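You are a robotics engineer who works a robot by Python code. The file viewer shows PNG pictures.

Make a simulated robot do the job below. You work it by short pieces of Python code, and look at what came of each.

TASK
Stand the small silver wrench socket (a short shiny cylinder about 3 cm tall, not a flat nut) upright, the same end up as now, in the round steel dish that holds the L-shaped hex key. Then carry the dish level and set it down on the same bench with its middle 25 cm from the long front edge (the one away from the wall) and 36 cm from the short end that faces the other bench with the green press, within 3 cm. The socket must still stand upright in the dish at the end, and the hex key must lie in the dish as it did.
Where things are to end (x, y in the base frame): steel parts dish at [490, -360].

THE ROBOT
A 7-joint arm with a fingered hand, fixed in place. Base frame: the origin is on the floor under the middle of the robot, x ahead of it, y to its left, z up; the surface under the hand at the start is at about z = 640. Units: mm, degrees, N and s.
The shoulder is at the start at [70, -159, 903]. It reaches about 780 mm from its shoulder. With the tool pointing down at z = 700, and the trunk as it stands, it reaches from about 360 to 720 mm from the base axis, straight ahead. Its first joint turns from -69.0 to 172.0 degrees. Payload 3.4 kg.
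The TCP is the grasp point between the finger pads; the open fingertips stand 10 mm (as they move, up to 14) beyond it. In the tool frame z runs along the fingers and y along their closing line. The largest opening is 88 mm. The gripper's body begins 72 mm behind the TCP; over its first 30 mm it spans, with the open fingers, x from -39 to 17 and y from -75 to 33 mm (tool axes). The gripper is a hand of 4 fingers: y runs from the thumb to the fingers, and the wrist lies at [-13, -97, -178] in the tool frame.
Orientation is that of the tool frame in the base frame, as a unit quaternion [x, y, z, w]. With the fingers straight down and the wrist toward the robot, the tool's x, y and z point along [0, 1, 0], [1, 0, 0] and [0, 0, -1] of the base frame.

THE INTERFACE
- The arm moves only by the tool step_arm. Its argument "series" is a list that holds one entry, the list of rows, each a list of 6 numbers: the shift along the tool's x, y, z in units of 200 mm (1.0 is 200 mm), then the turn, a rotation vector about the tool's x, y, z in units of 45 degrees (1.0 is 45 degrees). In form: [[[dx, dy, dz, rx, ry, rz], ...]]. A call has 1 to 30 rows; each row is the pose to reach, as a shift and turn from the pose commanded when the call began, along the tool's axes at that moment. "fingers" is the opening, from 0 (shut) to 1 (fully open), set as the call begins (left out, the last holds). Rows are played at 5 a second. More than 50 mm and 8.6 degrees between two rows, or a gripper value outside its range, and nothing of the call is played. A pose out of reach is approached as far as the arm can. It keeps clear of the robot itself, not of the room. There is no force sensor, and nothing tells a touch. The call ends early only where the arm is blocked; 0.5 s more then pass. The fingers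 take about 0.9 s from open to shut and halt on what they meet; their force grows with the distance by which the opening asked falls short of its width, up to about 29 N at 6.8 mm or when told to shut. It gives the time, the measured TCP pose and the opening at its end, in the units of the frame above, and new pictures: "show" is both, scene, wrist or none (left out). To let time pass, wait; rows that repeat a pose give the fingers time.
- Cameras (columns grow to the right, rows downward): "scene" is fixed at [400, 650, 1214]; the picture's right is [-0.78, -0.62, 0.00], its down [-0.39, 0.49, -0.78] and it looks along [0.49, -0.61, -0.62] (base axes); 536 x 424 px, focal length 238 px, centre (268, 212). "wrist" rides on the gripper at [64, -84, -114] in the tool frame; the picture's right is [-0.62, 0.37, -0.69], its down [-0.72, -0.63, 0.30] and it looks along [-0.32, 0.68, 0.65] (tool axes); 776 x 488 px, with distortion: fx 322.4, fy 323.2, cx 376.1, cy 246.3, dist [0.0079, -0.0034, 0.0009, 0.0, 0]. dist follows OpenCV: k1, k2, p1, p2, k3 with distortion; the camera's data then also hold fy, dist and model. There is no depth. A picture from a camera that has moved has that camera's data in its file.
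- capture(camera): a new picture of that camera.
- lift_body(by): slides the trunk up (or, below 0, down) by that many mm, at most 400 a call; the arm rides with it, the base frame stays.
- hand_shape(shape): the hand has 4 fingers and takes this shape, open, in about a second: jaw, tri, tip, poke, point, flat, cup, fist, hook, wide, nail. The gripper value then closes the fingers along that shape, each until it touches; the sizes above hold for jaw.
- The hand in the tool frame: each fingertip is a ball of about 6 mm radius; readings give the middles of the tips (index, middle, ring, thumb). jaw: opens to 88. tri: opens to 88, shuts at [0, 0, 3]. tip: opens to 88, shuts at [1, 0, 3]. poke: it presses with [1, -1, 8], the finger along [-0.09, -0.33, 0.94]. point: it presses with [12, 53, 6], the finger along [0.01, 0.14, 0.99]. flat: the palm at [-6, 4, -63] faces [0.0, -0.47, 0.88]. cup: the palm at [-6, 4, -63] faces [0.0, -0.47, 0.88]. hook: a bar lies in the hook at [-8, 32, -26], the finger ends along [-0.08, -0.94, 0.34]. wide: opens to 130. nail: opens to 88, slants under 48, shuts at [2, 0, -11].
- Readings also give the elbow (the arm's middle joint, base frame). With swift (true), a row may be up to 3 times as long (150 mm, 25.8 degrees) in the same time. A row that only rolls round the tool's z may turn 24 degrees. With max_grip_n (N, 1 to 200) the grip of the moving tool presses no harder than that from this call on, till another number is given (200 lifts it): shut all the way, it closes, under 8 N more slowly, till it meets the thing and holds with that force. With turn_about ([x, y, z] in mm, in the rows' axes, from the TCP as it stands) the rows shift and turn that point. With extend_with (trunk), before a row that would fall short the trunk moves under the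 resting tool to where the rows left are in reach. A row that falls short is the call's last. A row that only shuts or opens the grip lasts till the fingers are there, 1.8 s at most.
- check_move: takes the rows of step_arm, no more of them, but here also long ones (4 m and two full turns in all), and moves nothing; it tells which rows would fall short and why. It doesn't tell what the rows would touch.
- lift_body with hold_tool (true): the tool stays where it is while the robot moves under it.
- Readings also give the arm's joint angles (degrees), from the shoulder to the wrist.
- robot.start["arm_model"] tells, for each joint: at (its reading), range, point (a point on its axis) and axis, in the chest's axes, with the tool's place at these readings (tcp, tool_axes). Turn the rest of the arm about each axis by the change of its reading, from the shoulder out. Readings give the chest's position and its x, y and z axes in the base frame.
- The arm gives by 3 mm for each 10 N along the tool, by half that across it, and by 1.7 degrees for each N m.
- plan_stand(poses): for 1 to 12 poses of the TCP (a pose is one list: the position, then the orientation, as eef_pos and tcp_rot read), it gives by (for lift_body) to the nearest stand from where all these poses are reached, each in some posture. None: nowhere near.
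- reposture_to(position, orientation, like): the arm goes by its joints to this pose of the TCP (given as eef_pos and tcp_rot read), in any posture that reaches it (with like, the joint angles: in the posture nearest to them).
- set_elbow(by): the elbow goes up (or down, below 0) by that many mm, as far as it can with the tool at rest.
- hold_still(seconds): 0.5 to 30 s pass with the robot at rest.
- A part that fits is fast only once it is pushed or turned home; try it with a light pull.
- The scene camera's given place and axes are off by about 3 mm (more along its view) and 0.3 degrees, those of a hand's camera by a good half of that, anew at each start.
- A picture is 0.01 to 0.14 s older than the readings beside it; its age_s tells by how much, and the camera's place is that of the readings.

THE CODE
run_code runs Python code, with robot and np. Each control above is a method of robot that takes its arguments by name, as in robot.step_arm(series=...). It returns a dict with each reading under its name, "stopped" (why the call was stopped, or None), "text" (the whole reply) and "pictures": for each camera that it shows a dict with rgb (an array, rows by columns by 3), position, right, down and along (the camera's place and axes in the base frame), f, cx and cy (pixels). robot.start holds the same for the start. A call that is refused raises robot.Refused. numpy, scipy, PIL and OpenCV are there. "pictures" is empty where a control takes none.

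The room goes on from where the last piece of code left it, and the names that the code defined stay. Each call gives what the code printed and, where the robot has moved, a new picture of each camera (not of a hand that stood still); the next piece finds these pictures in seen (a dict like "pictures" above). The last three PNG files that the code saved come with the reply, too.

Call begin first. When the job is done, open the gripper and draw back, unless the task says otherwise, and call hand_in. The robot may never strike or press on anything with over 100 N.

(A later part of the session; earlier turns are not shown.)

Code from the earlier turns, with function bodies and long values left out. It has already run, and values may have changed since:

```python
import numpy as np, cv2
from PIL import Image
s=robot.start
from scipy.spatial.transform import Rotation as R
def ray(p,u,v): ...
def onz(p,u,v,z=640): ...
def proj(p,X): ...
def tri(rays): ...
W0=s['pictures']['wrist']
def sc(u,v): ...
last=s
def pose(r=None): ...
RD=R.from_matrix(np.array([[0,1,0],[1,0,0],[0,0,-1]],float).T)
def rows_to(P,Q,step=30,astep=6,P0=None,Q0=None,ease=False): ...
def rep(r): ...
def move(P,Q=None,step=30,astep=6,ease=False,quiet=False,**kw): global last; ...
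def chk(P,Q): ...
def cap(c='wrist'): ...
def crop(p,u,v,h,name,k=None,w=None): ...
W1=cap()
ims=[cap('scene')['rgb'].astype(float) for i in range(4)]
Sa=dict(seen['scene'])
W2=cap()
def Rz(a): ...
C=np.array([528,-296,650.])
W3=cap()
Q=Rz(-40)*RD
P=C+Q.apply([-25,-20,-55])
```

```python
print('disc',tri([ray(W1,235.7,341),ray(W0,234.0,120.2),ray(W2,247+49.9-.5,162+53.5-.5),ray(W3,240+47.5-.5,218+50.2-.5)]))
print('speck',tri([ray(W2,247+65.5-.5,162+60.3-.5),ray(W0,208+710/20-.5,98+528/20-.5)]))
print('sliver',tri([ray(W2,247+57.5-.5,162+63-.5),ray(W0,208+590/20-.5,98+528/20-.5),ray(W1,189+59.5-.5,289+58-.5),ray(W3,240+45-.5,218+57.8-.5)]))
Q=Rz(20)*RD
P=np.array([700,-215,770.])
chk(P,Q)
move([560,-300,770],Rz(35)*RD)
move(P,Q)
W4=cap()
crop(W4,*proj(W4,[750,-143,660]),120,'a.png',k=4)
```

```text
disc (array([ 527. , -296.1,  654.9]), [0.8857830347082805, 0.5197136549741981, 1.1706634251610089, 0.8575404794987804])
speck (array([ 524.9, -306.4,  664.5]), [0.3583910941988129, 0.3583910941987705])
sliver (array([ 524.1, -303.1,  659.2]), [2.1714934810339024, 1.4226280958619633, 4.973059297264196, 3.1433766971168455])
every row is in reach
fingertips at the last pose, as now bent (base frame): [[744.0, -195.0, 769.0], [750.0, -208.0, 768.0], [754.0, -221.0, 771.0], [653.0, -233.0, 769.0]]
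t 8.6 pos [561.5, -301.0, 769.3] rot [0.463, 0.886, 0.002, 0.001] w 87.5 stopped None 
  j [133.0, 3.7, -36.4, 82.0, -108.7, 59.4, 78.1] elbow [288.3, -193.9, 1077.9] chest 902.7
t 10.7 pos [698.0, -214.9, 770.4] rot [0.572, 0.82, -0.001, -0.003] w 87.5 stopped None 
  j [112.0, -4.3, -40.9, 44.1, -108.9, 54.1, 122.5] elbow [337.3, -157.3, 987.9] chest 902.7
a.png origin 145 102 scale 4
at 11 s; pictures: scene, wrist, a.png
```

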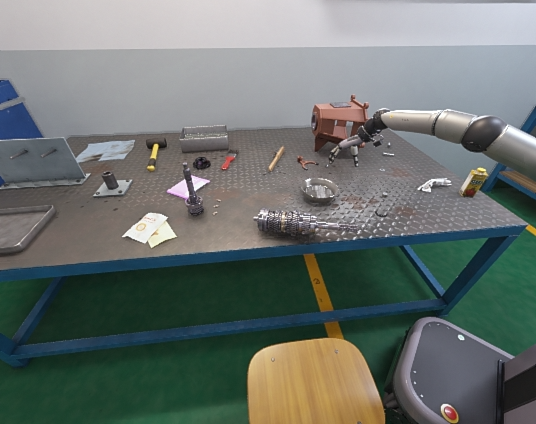

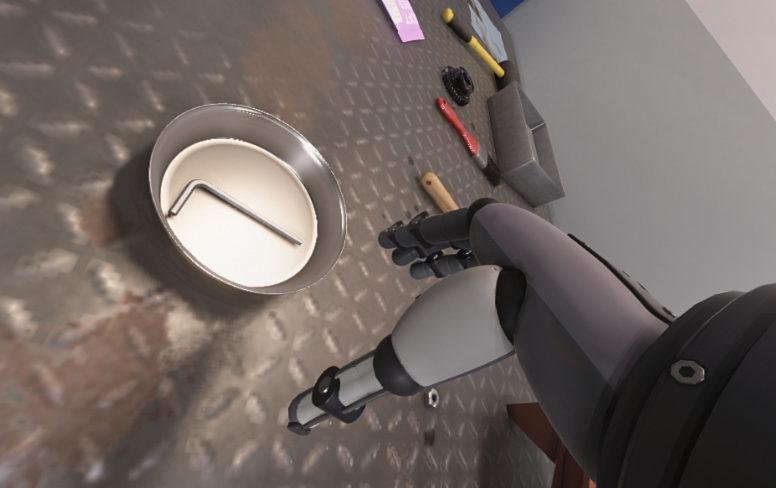

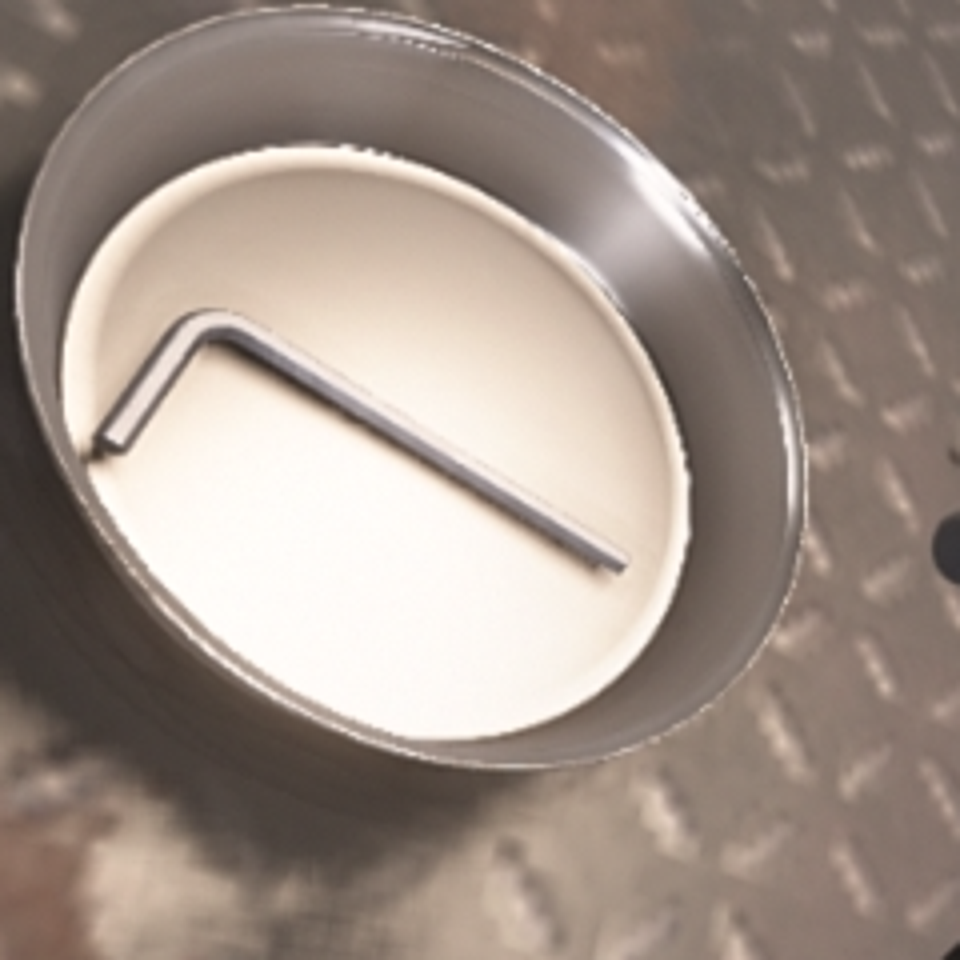

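```python
from scipy.optimize import least_squares
def cp(pts,o,k): return [(o[0]+(u+.5)/k-.5,o[1]+(v+.5)/k-.5) for u,v in pts]
def fitc(views,x0,fixz=None):
    def f(x):
        z=x[3] if fixz is None else fixz
        res=[]
        for p,pts in views:
            for u,v in pts:
                X=onz(p,u,v,z);res.append(np.hypot(X[0]-x[0],X[1]-x[1])-x[2])
        return res
    r=least_squares(f,x0 if fixz is None else x0[:3]);return r.x,np.std(r.fun)
rim4=cp([(310,4),(180,33),(80,120),(15,290),(45,420),(110,555),(200,655),(330,735),(500,770),(640,752),(745,680),(808,500),(780,340),(700,205),(540,68)],(145,102),4)
rim1=cp([(250,42),(140,78),(72,200),(100,345),(165,480),(305,640),(430,735),(570,808),(720,835),(810,815),(884,640),(850,510),(740,325),(550,155),(400,75)],(175,-5),6)
fl4=cp([(320,145),(200,168),(110,240),(63,380),(450,740),(560,718),(650,640),(690,500),(660,375),(580,265),(470,183)],(145,102),4)
fl1=cp([(290,237),(180,256),(115,315),(405,272),(540,342),(655,468),(735,595),(757,700),(735,805)],(175,-5),6)
print(fitc([(W4,rim4),(W1,rim1)],[750,-143,70,675]))
print(fitc([(W4,fl4),(W1,fl1)],[750,-143,55,645]))
k4=cp([(113,440),(205,320),(622,562)],(145,102),4);k1=cp([(0,0),(232,435),(705,678)],(175,-5),6)
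for a in k4: print(onz(W4,*a,649))
for a,b in zip(k4[1:],k1[1:]): print(tri([ray(W4,*a),ray(W1,*b)]))
```

```text
(array([ 748.7, -129. ,   75. ,  682.5]), np.float64(0.8655408787118988))
(array([ 749.5, -128.6,   63.1,  652.5]), np.float64(0.8771015234183168))
[ 696.1 -113.6  649. ]
[721.1 -96.1 649. ]
[ 779.6 -168.9  649. ]
(array([715.9, -99.1, 659. ]), [0.609737948405908, 0.6097379484059494])
(array([ 771.5, -169.3,  659.4]), [0.32585438014190743, 0.32585438014185136])
at 11 s; pictures: none, as the robot has not moved
```

```python
def Qt(yaw,tilt=0,roll=0):
    # tilt>0: fingers point forward; roll about tool y
    return Rz(yaw)*R.from_euler('y',-tilt,degrees=True)*RD*R.from_euler('y',roll,degrees=True)
print(Qt(0,20).apply([0,0,1]))
for P in ([722,-150,664],[738,-162,664],[745,-98,664],[762,-115,664]):
  for tl in (0,8):
    print(P,tl); chk(P,Qt(0,tl))
am=s['arm_model']
def fk(j):
    T=R.identity();t=np.zeros(3);pts=[]
    for a,a0,p,ax in zip(j,am['at'],am['point'],am['axis']):
        p=np.array(p);Ri=R.from_rotvec(np.array(ax)/np.linalg.norm(ax)*np.radians(a-a0))
        pts.append(T.apply(p)+t)
        t=T.apply(p-Ri.apply(p))+t;T=T*Ri
    return T.apply(am['tcp'])+t,T*R.from_matrix(np.array(am['tool_axes']).T),pts
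for e in (2,10,20,30,44,60):
    j=list(am['at']);j[3]=e
    p,q,pts=fk(j);print(e,np.linalg.norm(pts[5]-pts[1]),np.linalg.norm(p+q.apply([-13,-97,-178])-pts[1]))
```

```text
[ 0.3  0.  -0.9]
[722, -150, 664] 0
every row is in reach
fingertips at the last pose, as now bent (base frame): [[771.0, -145.0, 662.0], [772.0, -159.0, 661.0], [772.0, -173.0, 664.0], [672.0, -150.0, 663.0]]
[722, -150, 664] 8
every row is in reach
fingertips at the last pose, as now bent (base frame): [[771.0, -145.0, 669.0], [772.0, -159.0, 668.0], [772.0, -173.0, 671.0], [673.0, -150.0, 656.0]]
[738, -162, 664] 0
every row is in reach
fingertips at the last pose, as now bent (base frame): [[787.0, -157.0, 662.0], [788.0, -171.0, 661.0], [788.0, -185.0, 664.0], [688.0, -162.0, 663.0]]
[738, -162, 664] 8
every row is in reach
fingertips at the last pose, as now bent (base frame): [[787.0, -157.0, 669.0], [788.0, -171.0, 668.0], [788.0, -185.0, 671.0], [689.0, -162.0, 656.0]]
[745, -98, 664] 0
would fall short: row 4 (row 4: joint 7 at its end (1 is at the shoulder); short by 19.0 mm and 2.0 degrees; no clear posture reaches the last pose from here; it does with the tool turned by [0.0, -30.0, 0.0] degrees about the base axes; with extend_with the robot looks for a place from which the rows are in reach)
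fingertips at the last pose, as now bent (base frame): [[794.0, -93.0, 662.0], [795.0, -107.0, 661.0], [795.0, -121.0, 664.0], [695.0, -98.0, 663.0]]
[745, -98, 664] 8
every row is in reach
fingertips at the last pose, as now bent (base frame): [[794.0, -93.0, 669.0], [795.0, -107.0, 668.0], [795.0, -121.0, 671.0], [696.0, -98.0, 656.0]]
[762, -115, 664] 0
would fall short: row 3, 4 (row 3: the arm is stretched; short by 10.0 mm and 1.0 degrees; no clear posture reaches the last pose from here; with extend_with the robot looks for a place from which the rows are in reach)
fingertips at the last pose, as now bent (base frame): [[812.0, -110.0, 662.0], [813.0, -124.0, 661.0], [812.0, -138.0, 664.0], [713.0, -115.0, 663.0]]
[762, -115, 664] 8
every row is in reach
fingertips at the last pose, as now bent (base frame): [[811.0, -110.0, 669.0], [812.0, -124.0, 668.0], [812.0, -138.0, 671.0], [713.0, -115.0, 656.0]]
2 573.0079432099473 573.2700431791413
10 574.905988580092 575.1759746263474
20 573.3418742956874 573.6199460625492
30 567.4163635163214 567.7004962248211
44 551.8857693773404 552.1749067312583
60 524.0870197815485 524.3768448152139
at 11 s; pictures: scene, wrist
```

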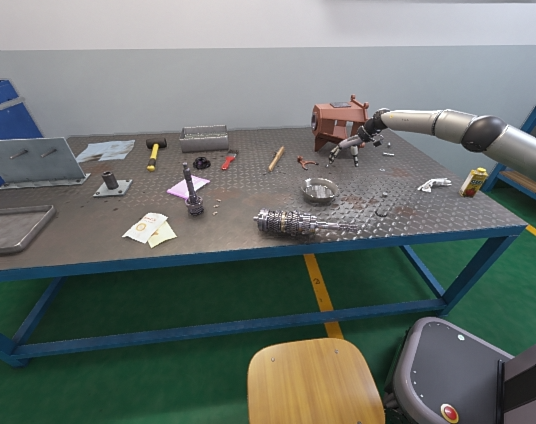

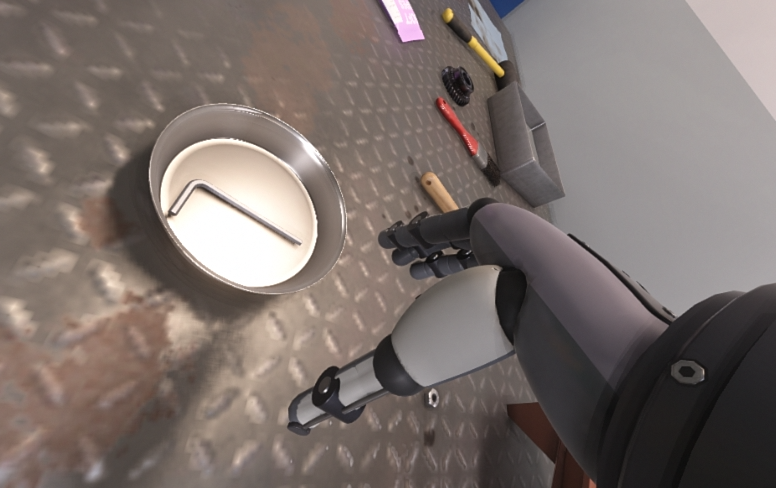

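```python
move([528,-296,760],Qt(0))
def grip(v,n=3,**kw):
    global last
    last=robot.step_arm(series=[[[0]*6]*n],fingers=v,**kw);print('grip',v,'w',last['gripper_width'],last['fingertips'],last['eef_pos'],last['stopped'])
    return last
last=robot.hand_shape(shape='tri');print(last['fingertips'])
G={}
for v in (0.45,0.33,0.2,0.0):
    grip(v); G[v]=cap()
Image.fromarray(np.vstack([np.hstack([G[0.45]['rgb'],G[0.33]['rgb']]),np.hstack([G[0.2]['rgb'],G[0.0]['rgb']])])).save('a.png')
```

```text
t 12.7 pos [525.5, -295.6, 759.1] rot [0.707, 0.707, 0.004, 0.004] w 87.5 stopped None 
  j [141.2, -9.2, -36.2, 106.7, -90.3, 37.1, 89.4] elbow [261.8, -130.4, 1105.0] chest 903.5
[[7.1, 49.7, 2.2], [-6.3, 49.2, 2.7], [-20.9, -5.9, -41.6], [-0.2, -49.6, 1.3]]
grip 0.45 w 39.8 [[6.6, 26.7, 3.1], [-7.3, 26.0, 3.6], [-20.8, -6.2, -46.2], [0.0, -27.7, 2.4]] [525.5, -295.6, 759.2] None
grip 0.33 w 29.5 [[7.1, 21.6, 3.1], [-6.9, 20.0, 3.0], [-20.8, -5.9, -46.8], [-0.5, -22.1, 1.1]] [525.5, -295.6, 759.2] None
grip 0.2 w 16.7 [[6.9, 15.3, 4.5], [-6.6, 15.0, 3.4], [-20.8, -5.9, -46.8], [0.3, -15.0, 3.1]] [525.5, -295.6, 759.2] None
grip 0.0 w 0.0 [[7.1, -3.6, 0.6], [-7.1, 1.7, 1.9], [-20.3, -6.4, -51.0], [0.1, 2.6, 0.5]] [525.5, -295.6, 759.2] None
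at 20 s; pictures: scene, wrist, a.png
```

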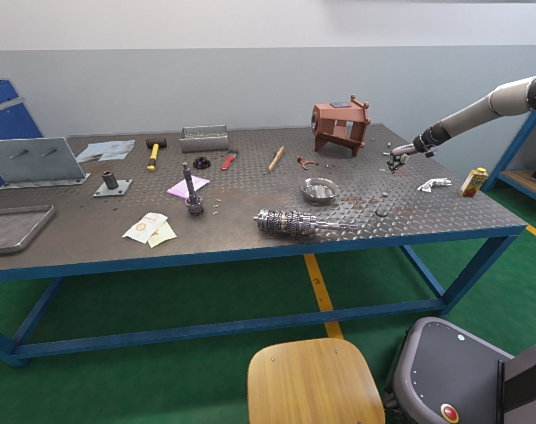

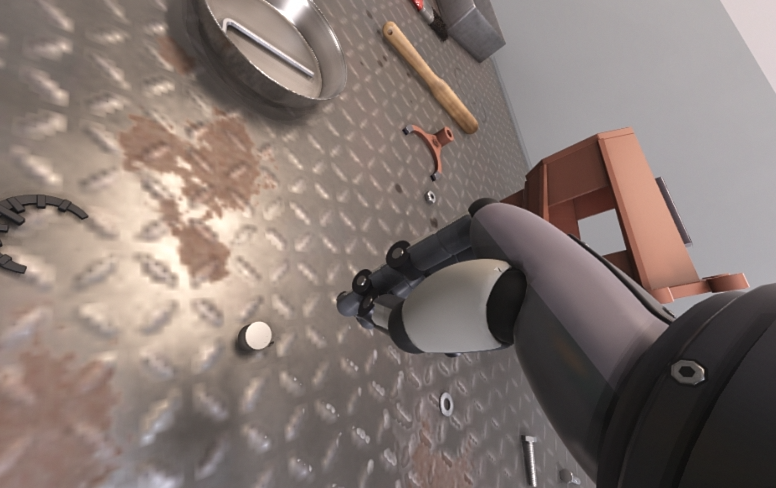

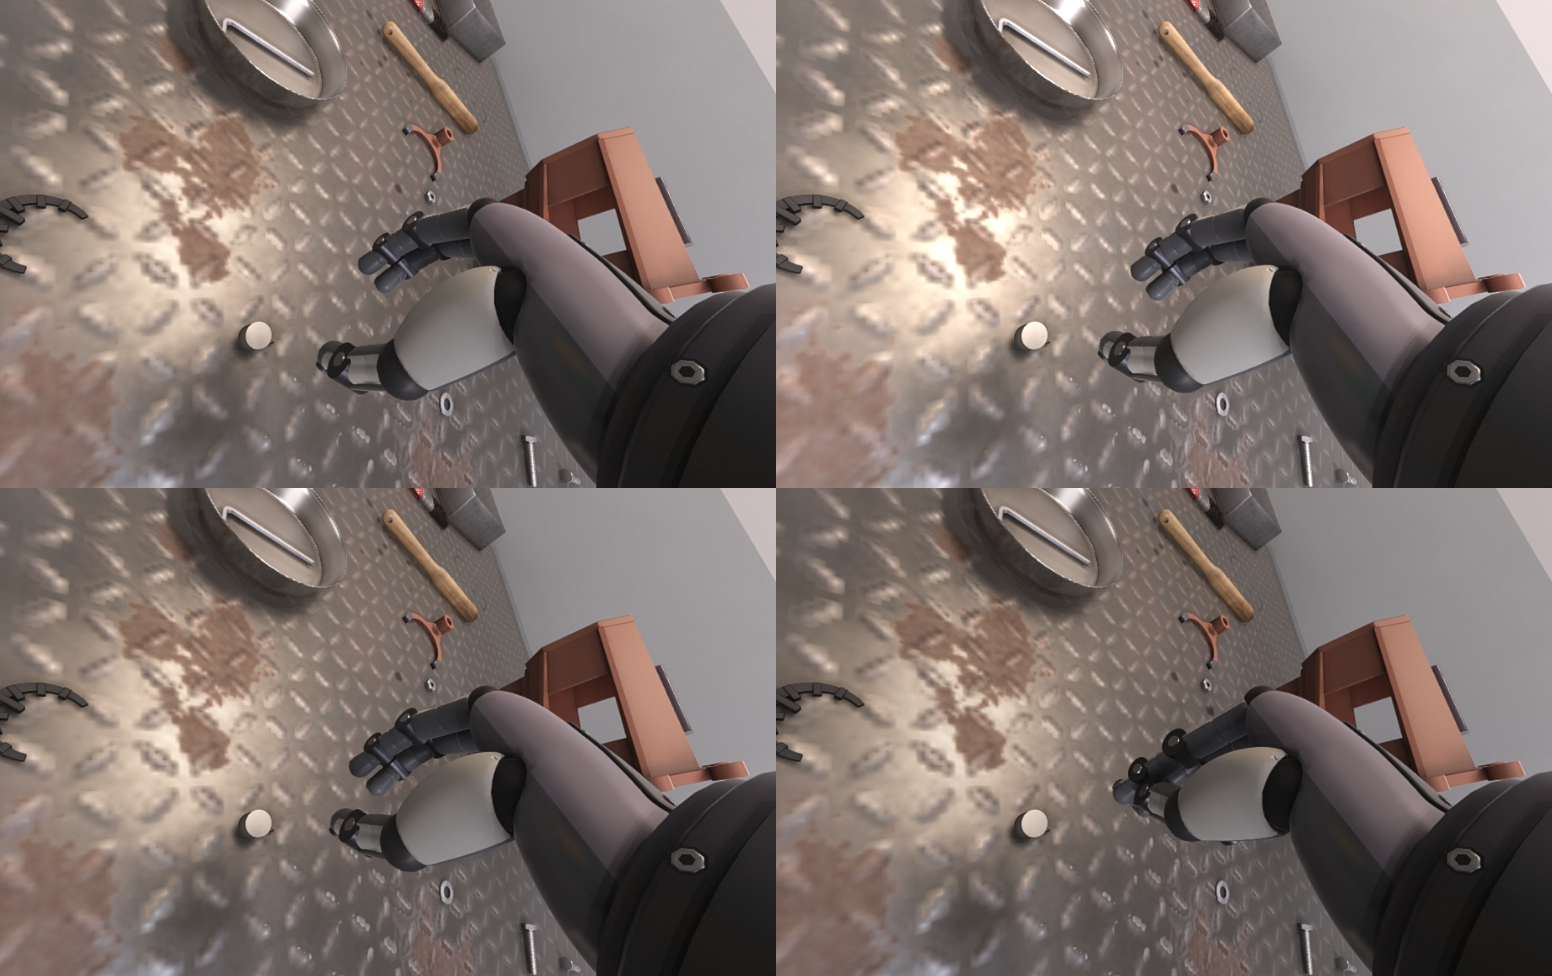

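```python
grip(0.45)
W5=cap()
def ortho(p,c,z,h=60,res=0.5):
    g=np.arange(-h,h,res);X,Y=np.meshgrid(c[0]+g,c[1]-g)
    uv=proj(p,np.stack([X.ravel(),Y.ravel(),np.full(X.size,z)],1)).astype(np.float32)
    return cv2.remap(p['rgb'],uv[:,0].reshape(X.shape),uv[:,1].reshape(X.shape),cv2.INTER_CUBIC)
def chroma(im):
    im=im.astype(float);c=(im[...,0]-im[...,1])/(im.sum(2)+1);c=cv2.GaussianBlur(c,(0,0),1.5)-cv2.GaussianBlur(c,(0,0),15);return (c-c.mean())/c.std()
for A,B,nm in((W2,W5,'2-5'),(W3,W5,'3-5'),(W1,W2,'1-2'),(W1,W3,'1-3'),(W0,W5,'0-5')):
    zs=np.arange(632,650,0.5);sc_=[(chroma(ortho(A,(585,-225),z,45))*chroma(ortho(B,(585,-225),z,45))).mean() for z in zs]
    print(nm,zs[np.argmax(sc_)],round(max(sc_),2))
def overlay(p,pts,name,k=3,box=None,rad=None):
    im=cv2.resize(p['rgb'],None,fx=k,fy=k,interpolation=cv2.INTER_CUBIC).copy()
    for i,X in enumerate(pts):
        u,v=proj(p,X);r=2
        if rad: r=int(k*rad*p['f']/((np.array(X)-p['position'])@p['along']))
        cv2.circle(im,(int((u+.5)*k),int((v+.5)*k)),r,(0,255,0),1)
    if box: im=im[box[1]*k:box[3]*k,box[0]*k:box[2]*k]
    Image.fromarray(im).save(name)
def tips(r=None):
    r=r or last;p,q=pose(r);return p+q.apply(np.array(r['fingertips']))
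def circ(c,r,z,n=40): return [[c[0]+r*np.cos(a),c[1]+r*np.sin(a),z] for a in np.linspace(0,2*np.pi,n,endpoint=False)]
overlay(W5,tips(),'a.png',k=6,box=(220,230,420,400),rad=6)
overlay(W5,circ((527,-296.1),9,655,16)+circ((527,-296.1),9,641,16),'b.png',k=12,box=(220,300,300,370))
```

```text
grip 0.45 w 39.4 [[8.1, 26.1, 3.6], [-6.6, 26.0, 4.5], [-20.8, -6.3, -45.9], [0.3, -27.1, 2.7]] [525.5, -295.6, 759.2] None
2-5 642.5 0.88
3-5 642.5 0.91
1-2 639.0 0.89
1-3 640.5 0.88
0-5 644.5 0.82
at 21 s; pictures: scene, wrist, a.png, b.png
```

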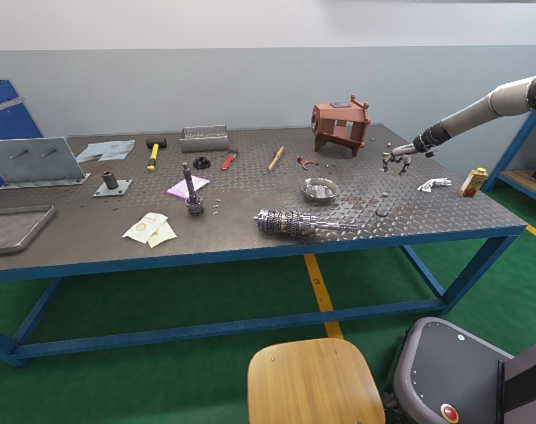

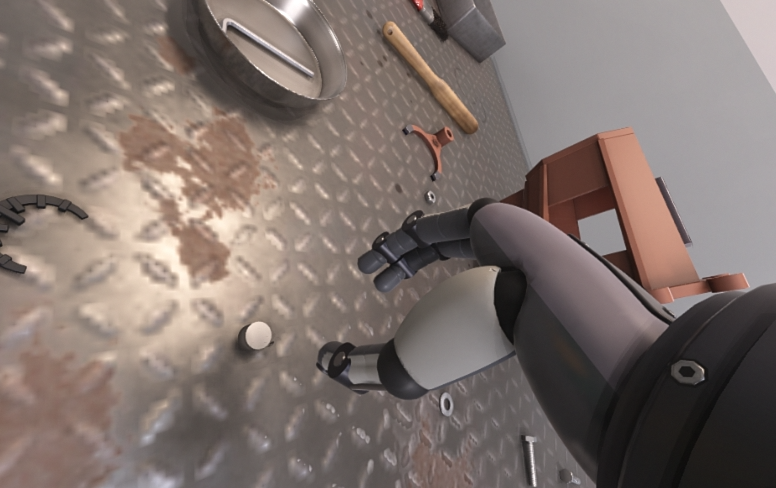

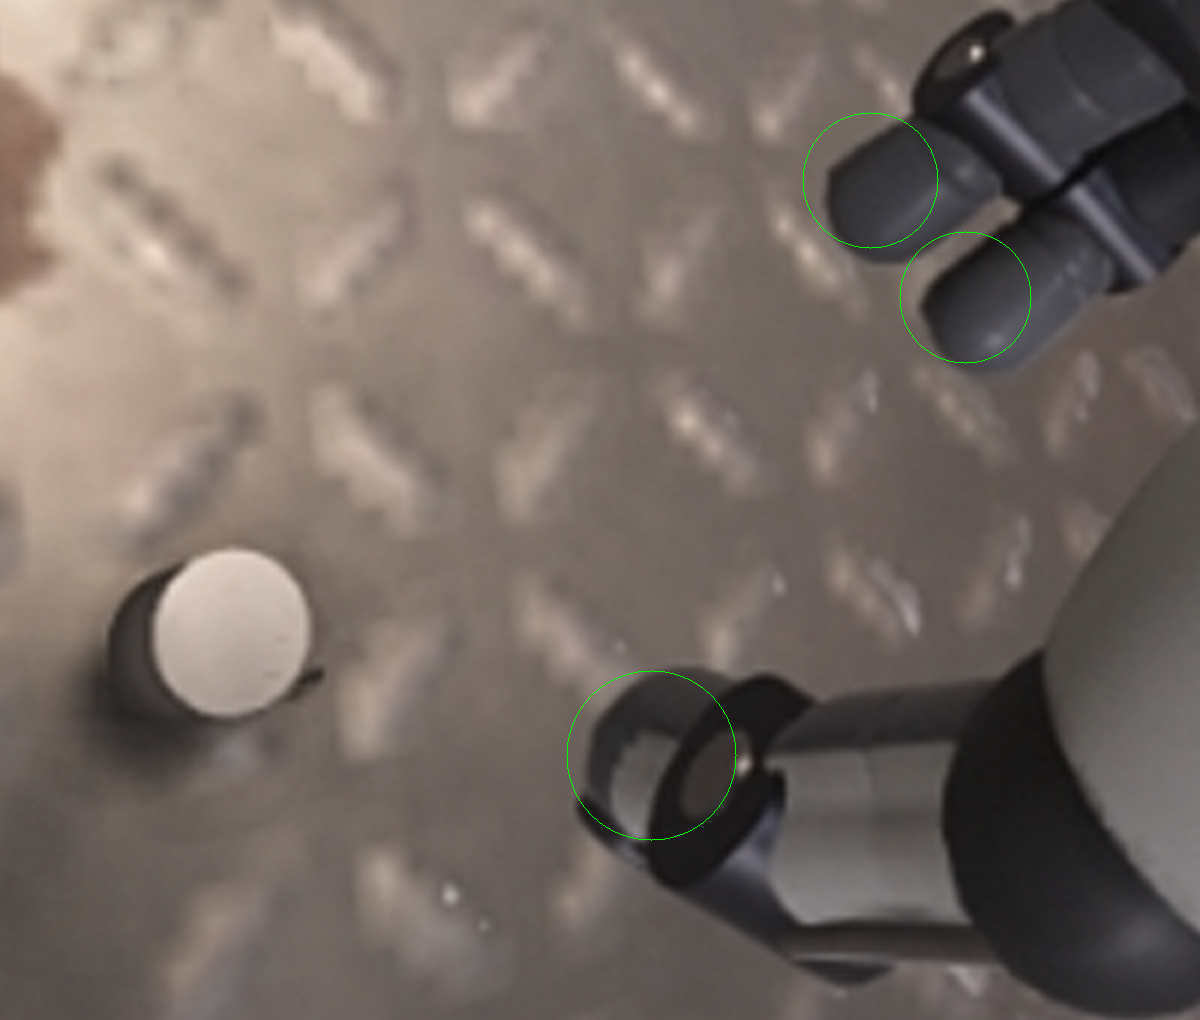

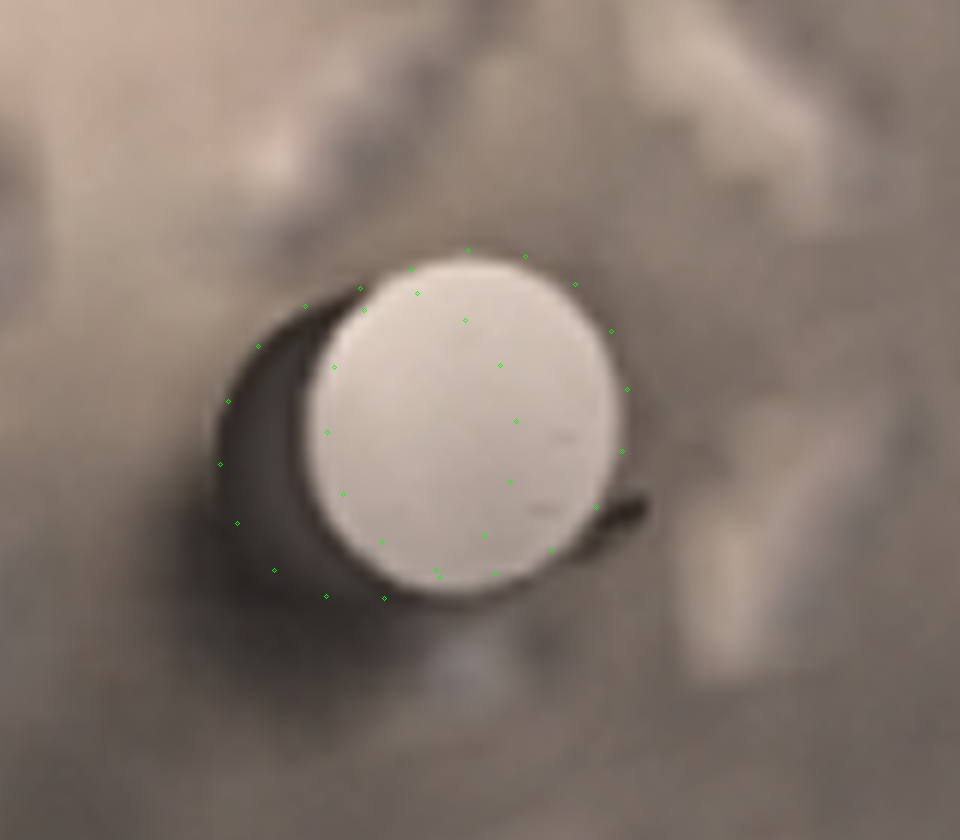

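```python
def goto(P,Q,tol=0.7,**kw):
    move(P,Q,quiet=True,**kw)
    for i in range(2):
        p,q=pose()
        if last['stopped'] or (np.linalg.norm(p-P)<tol and np.degrees((q.inv()*Q).magnitude())<0.6): break
        move(P,Q,quiet=True)
    rep(last)
grip(0.5)
goto([525.7,-296,700],Qt(0),step=20)
W6=cap()
move([525.7,-296,665.5],Qt(0),step=8)
W7=cap()
overlay(W7,list(circ((526.5,-296.1),9.4,655,16))+circ((526.5,-296.1),9.4,641,16)+circ((526.5,-296.1),9.4,670,16)+list(tips()),'a.png',k=6,box=(250,230,430,410))
print(onz(W6,*proj(W6,[526.5,-296.1,655]),655))
```

```text
grip 0.5 w 42.6 [[8.2, 27.8, 3.9], [-8.2, 28.5, 4.5], [-20.8, -6.3, -45.9], [-0.5, -28.4, 1.9]] [525.5, -295.6, 759.2] None
t 25.1 pos [524.5, -296.6, 701.7] rot [0.708, 0.706, 0.0, -0.004] w 42.7 stopped None 
  j [135.1, -4.3, -31.8, 106.4, -79.7, 32.8, 77.1] elbow [283.2, -154.8, 1081.6] chest 903.8
t 26.7 pos [524.9, -295.8, 665.6] rot [0.705, 0.71, 0.0, 0.0] w 42.7 stopped None 
  j [129.8, -2.9, -30.2, 105.5, -70.5, 32.6, 68.0] elbow [301.0, -161.2, 1065.4] chest 903.8
[ 526.5 -296.1  655. ]
at 27 s; pictures: scene, wrist, a.png
```

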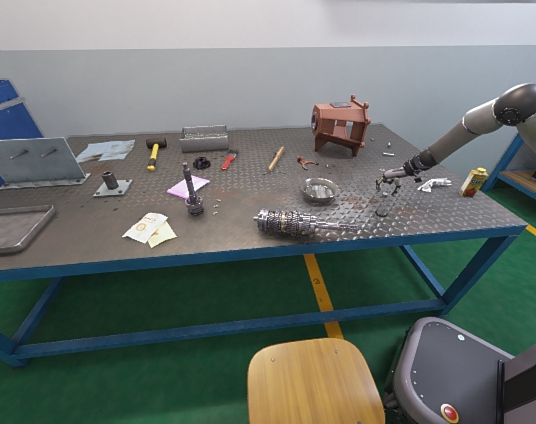

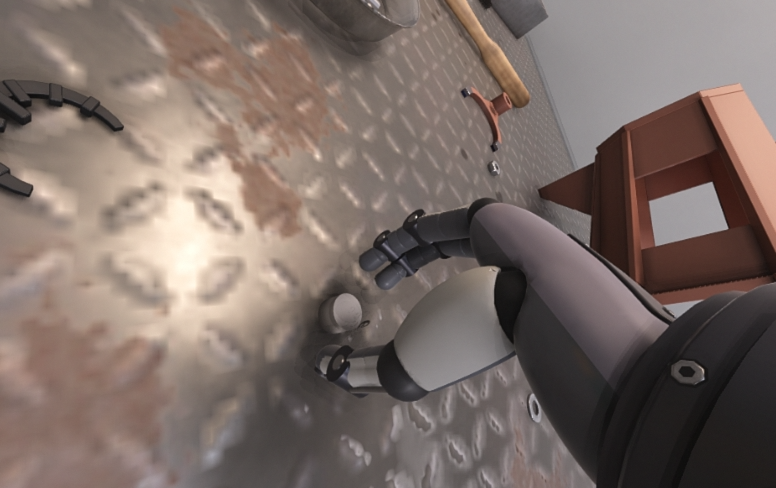

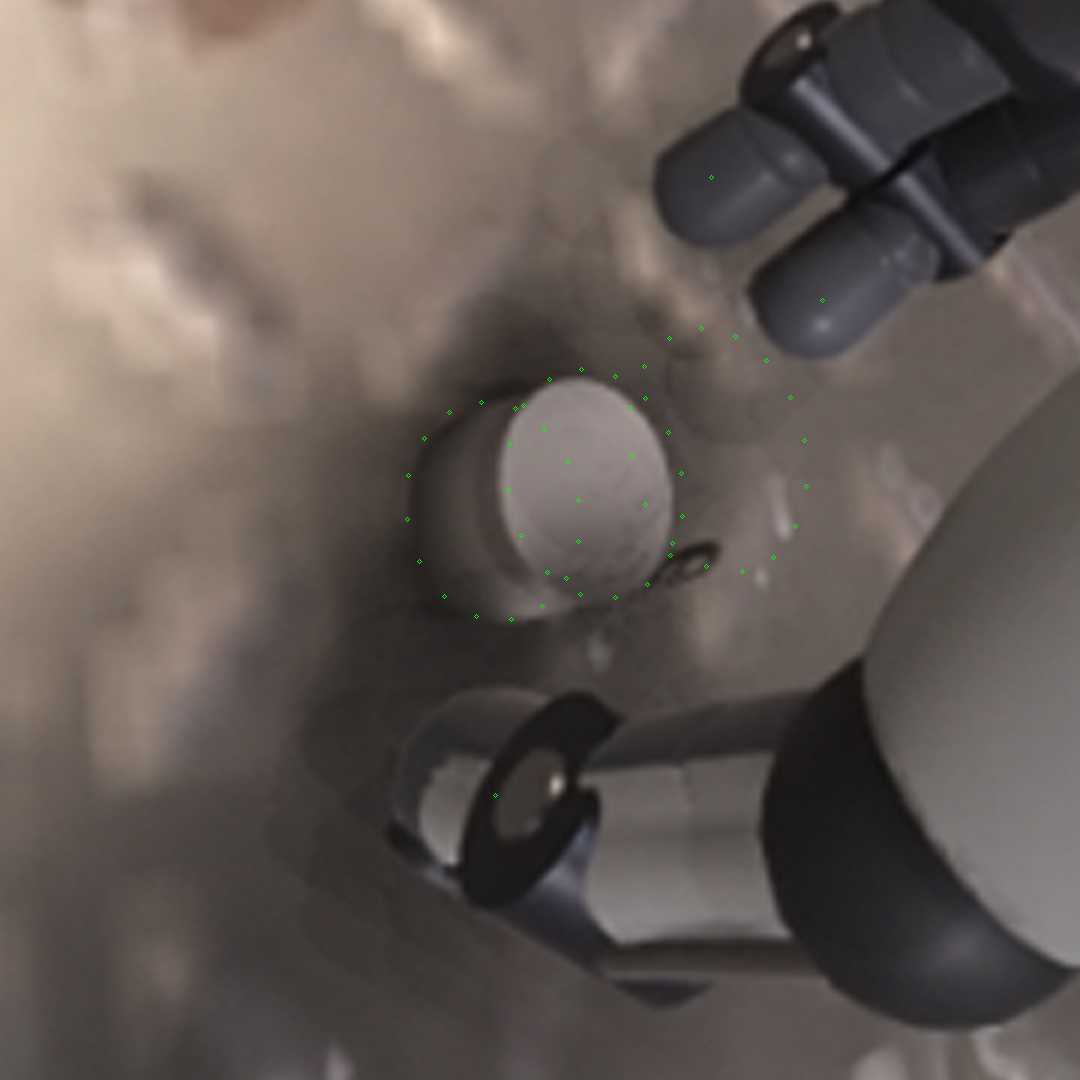

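```python
grip(0.3,n=3,max_grip_n=5)
grip(0.0,n=8,max_grip_n=5)
W8=cap()
overlay(W8,list(circ((526.5,-296.1),9.4,655,16))+circ((526.5,-296.1),9.4,641,16)+list(tips()),'a.png',k=6,box=(250,230,430,410))
```

```text
grip 0.3 w 26.1 [[8.2, 19.3, 3.4], [-6.5, 18.7, 3.4], [-20.8, -6.3, -45.9], [0.5, -20.0, 2.1]] [524.9, -295.8, 665.5] None
grip 0.0 w 19.7 [[7.2, 15.2, 3.6], [-8.1, 15.0, 2.9], [-20.8, -4.9, -53.2], [0.4, -15.5, 2.1]] [524.9, -295.8, 665.3] None
at 30 s; pictures: scene, wrist, a.png
```

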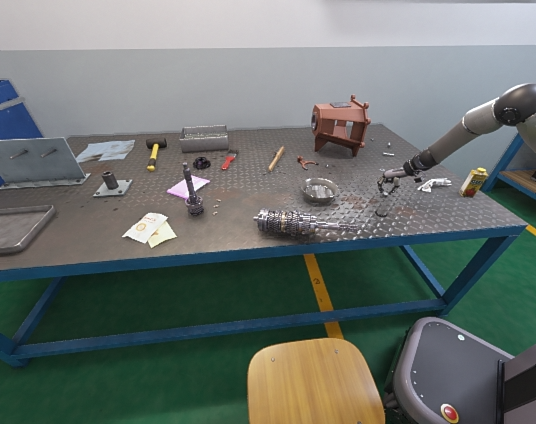

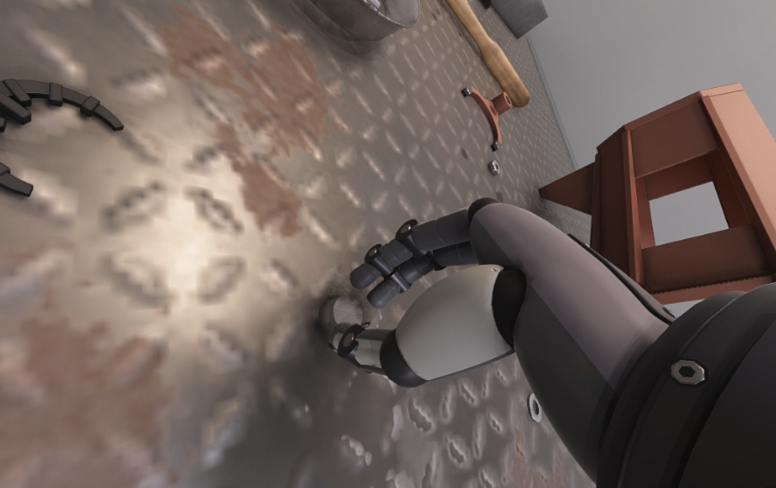

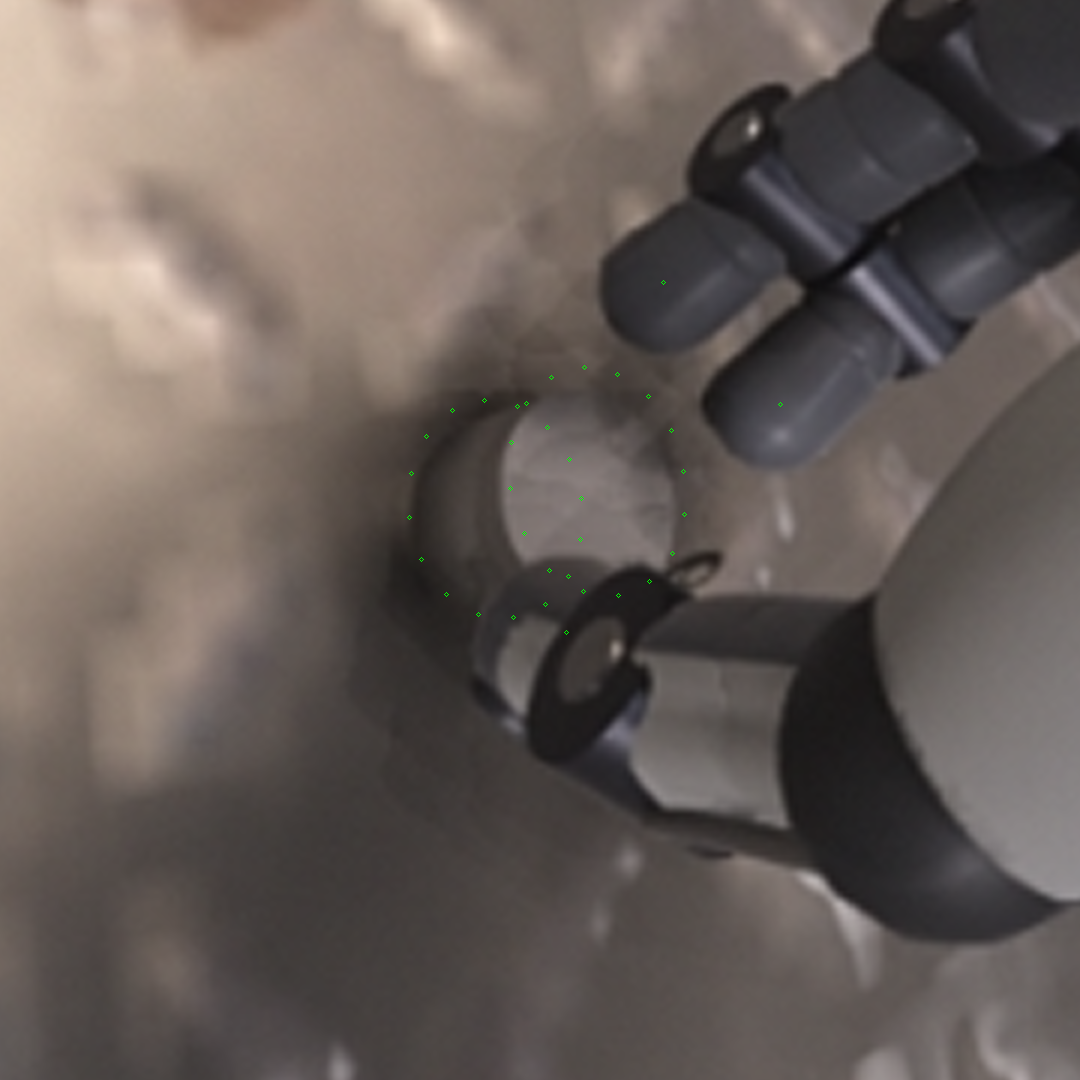

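```python
Pg,Qg=pose()
move([524.9,-295.8,725],Qt(0),step=8)
W9=cap()
a=Image.fromarray(W8['rgb']).crop((290,250,410,380)).resize((720,780),Image.BICUBIC)
b=Image.fromarray(W9['rgb']).crop((290,250,410,380)).resize((720,780),Image.BICUBIC)
Image.fromarray(np.hstack([a,b])).save('a.png');print(last['fingertips'])
```

```text
t 32.3 pos [526.1, -295.0, 723.9] rot [0.709, 0.705, 0.0, -0.001] w 19.7 stopped None 
  j [138.0, -5.5, -32.7, 106.4, -85.1, 33.1, 82.6] elbow [277.4, -147.3, 1094.0] chest 903.8
[[7.2, 15.2, 3.6], [-8.1, 15.0, 2.9], [-20.8, -4.9, -53.2], [0.4, -15.5, 2.1]]
at 32 s; pictures: scene, wrist, a.png
```

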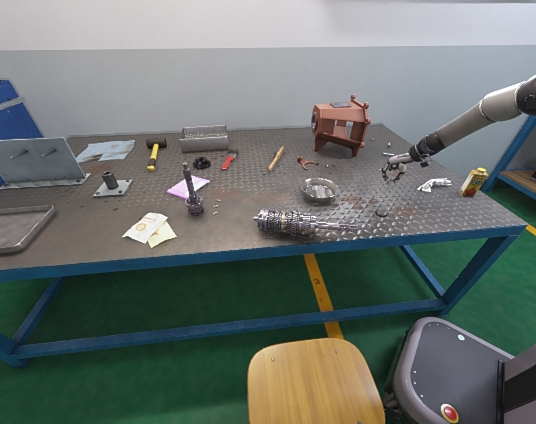

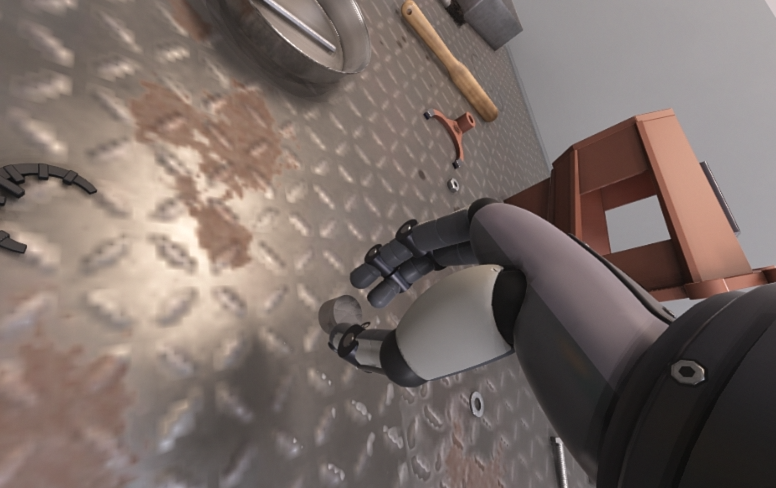

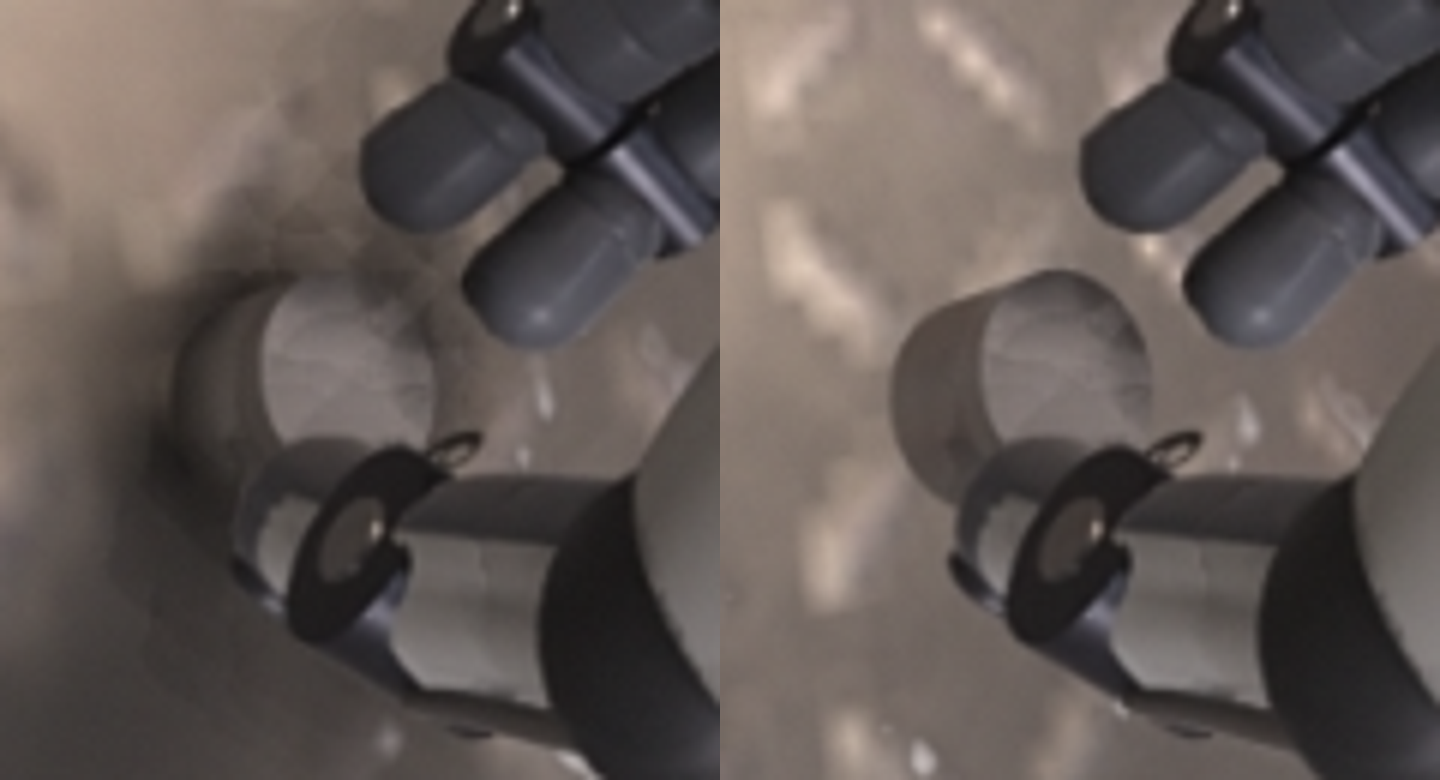

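```python
PT=np.array([733,-159,722.]);QP=Qt(0,1.5)
chk(PT,QP);chk([733,-159,677],QP)
move([690,-185,728],QP,step=25,ease=True)
W10=cap()
move(PT,QP,step=12)
W11=cap()
crop(W11,*proj(W11,[749,-129,665]),130,'a.png',k=4)
crop(W10,*proj(W10,[749,-129,665]),130,'b.png',k=4)
```

```text
every row is in reach
fingertips at the last pose, as now bent (base frame): [[747.0, -151.0, 720.0], [748.0, -166.0, 720.0], [726.0, -179.0, 775.0], [716.0, -159.0, 720.0]]
every row is in reach
fingertips at the last pose, as now bent (base frame): [[748.0, -152.0, 675.0], [748.0, -167.0, 675.0], [726.0, -180.0, 730.0], [717.0, -159.0, 675.0]]
t 35.3 pos [690.8, -184.6, 728.4] rot [0.705, 0.709, 0.008, 0.011] w 18.8 stopped None 
  j [115.2, -16.0, -37.2, 62.3, -108.6, 34.5, 136.6] elbow [324.9, -96.9, 996.7] chest 903.3
t 36.9 pos [730.4, -159.8, 722.4] rot [0.708, 0.706, 0.012, 0.01] w 18.8 stopped None 
  j [103.3, -13.4, -46.2, 39.3, -115.2, 39.9, 155.8] elbow [342.2, -114.1, 948.9] chest 903.4
a.png origin 141 139 scale 4
b.png origin 145 75 scale 4
at 37 s; pictures: scene, wrist, a.png, b.png
```

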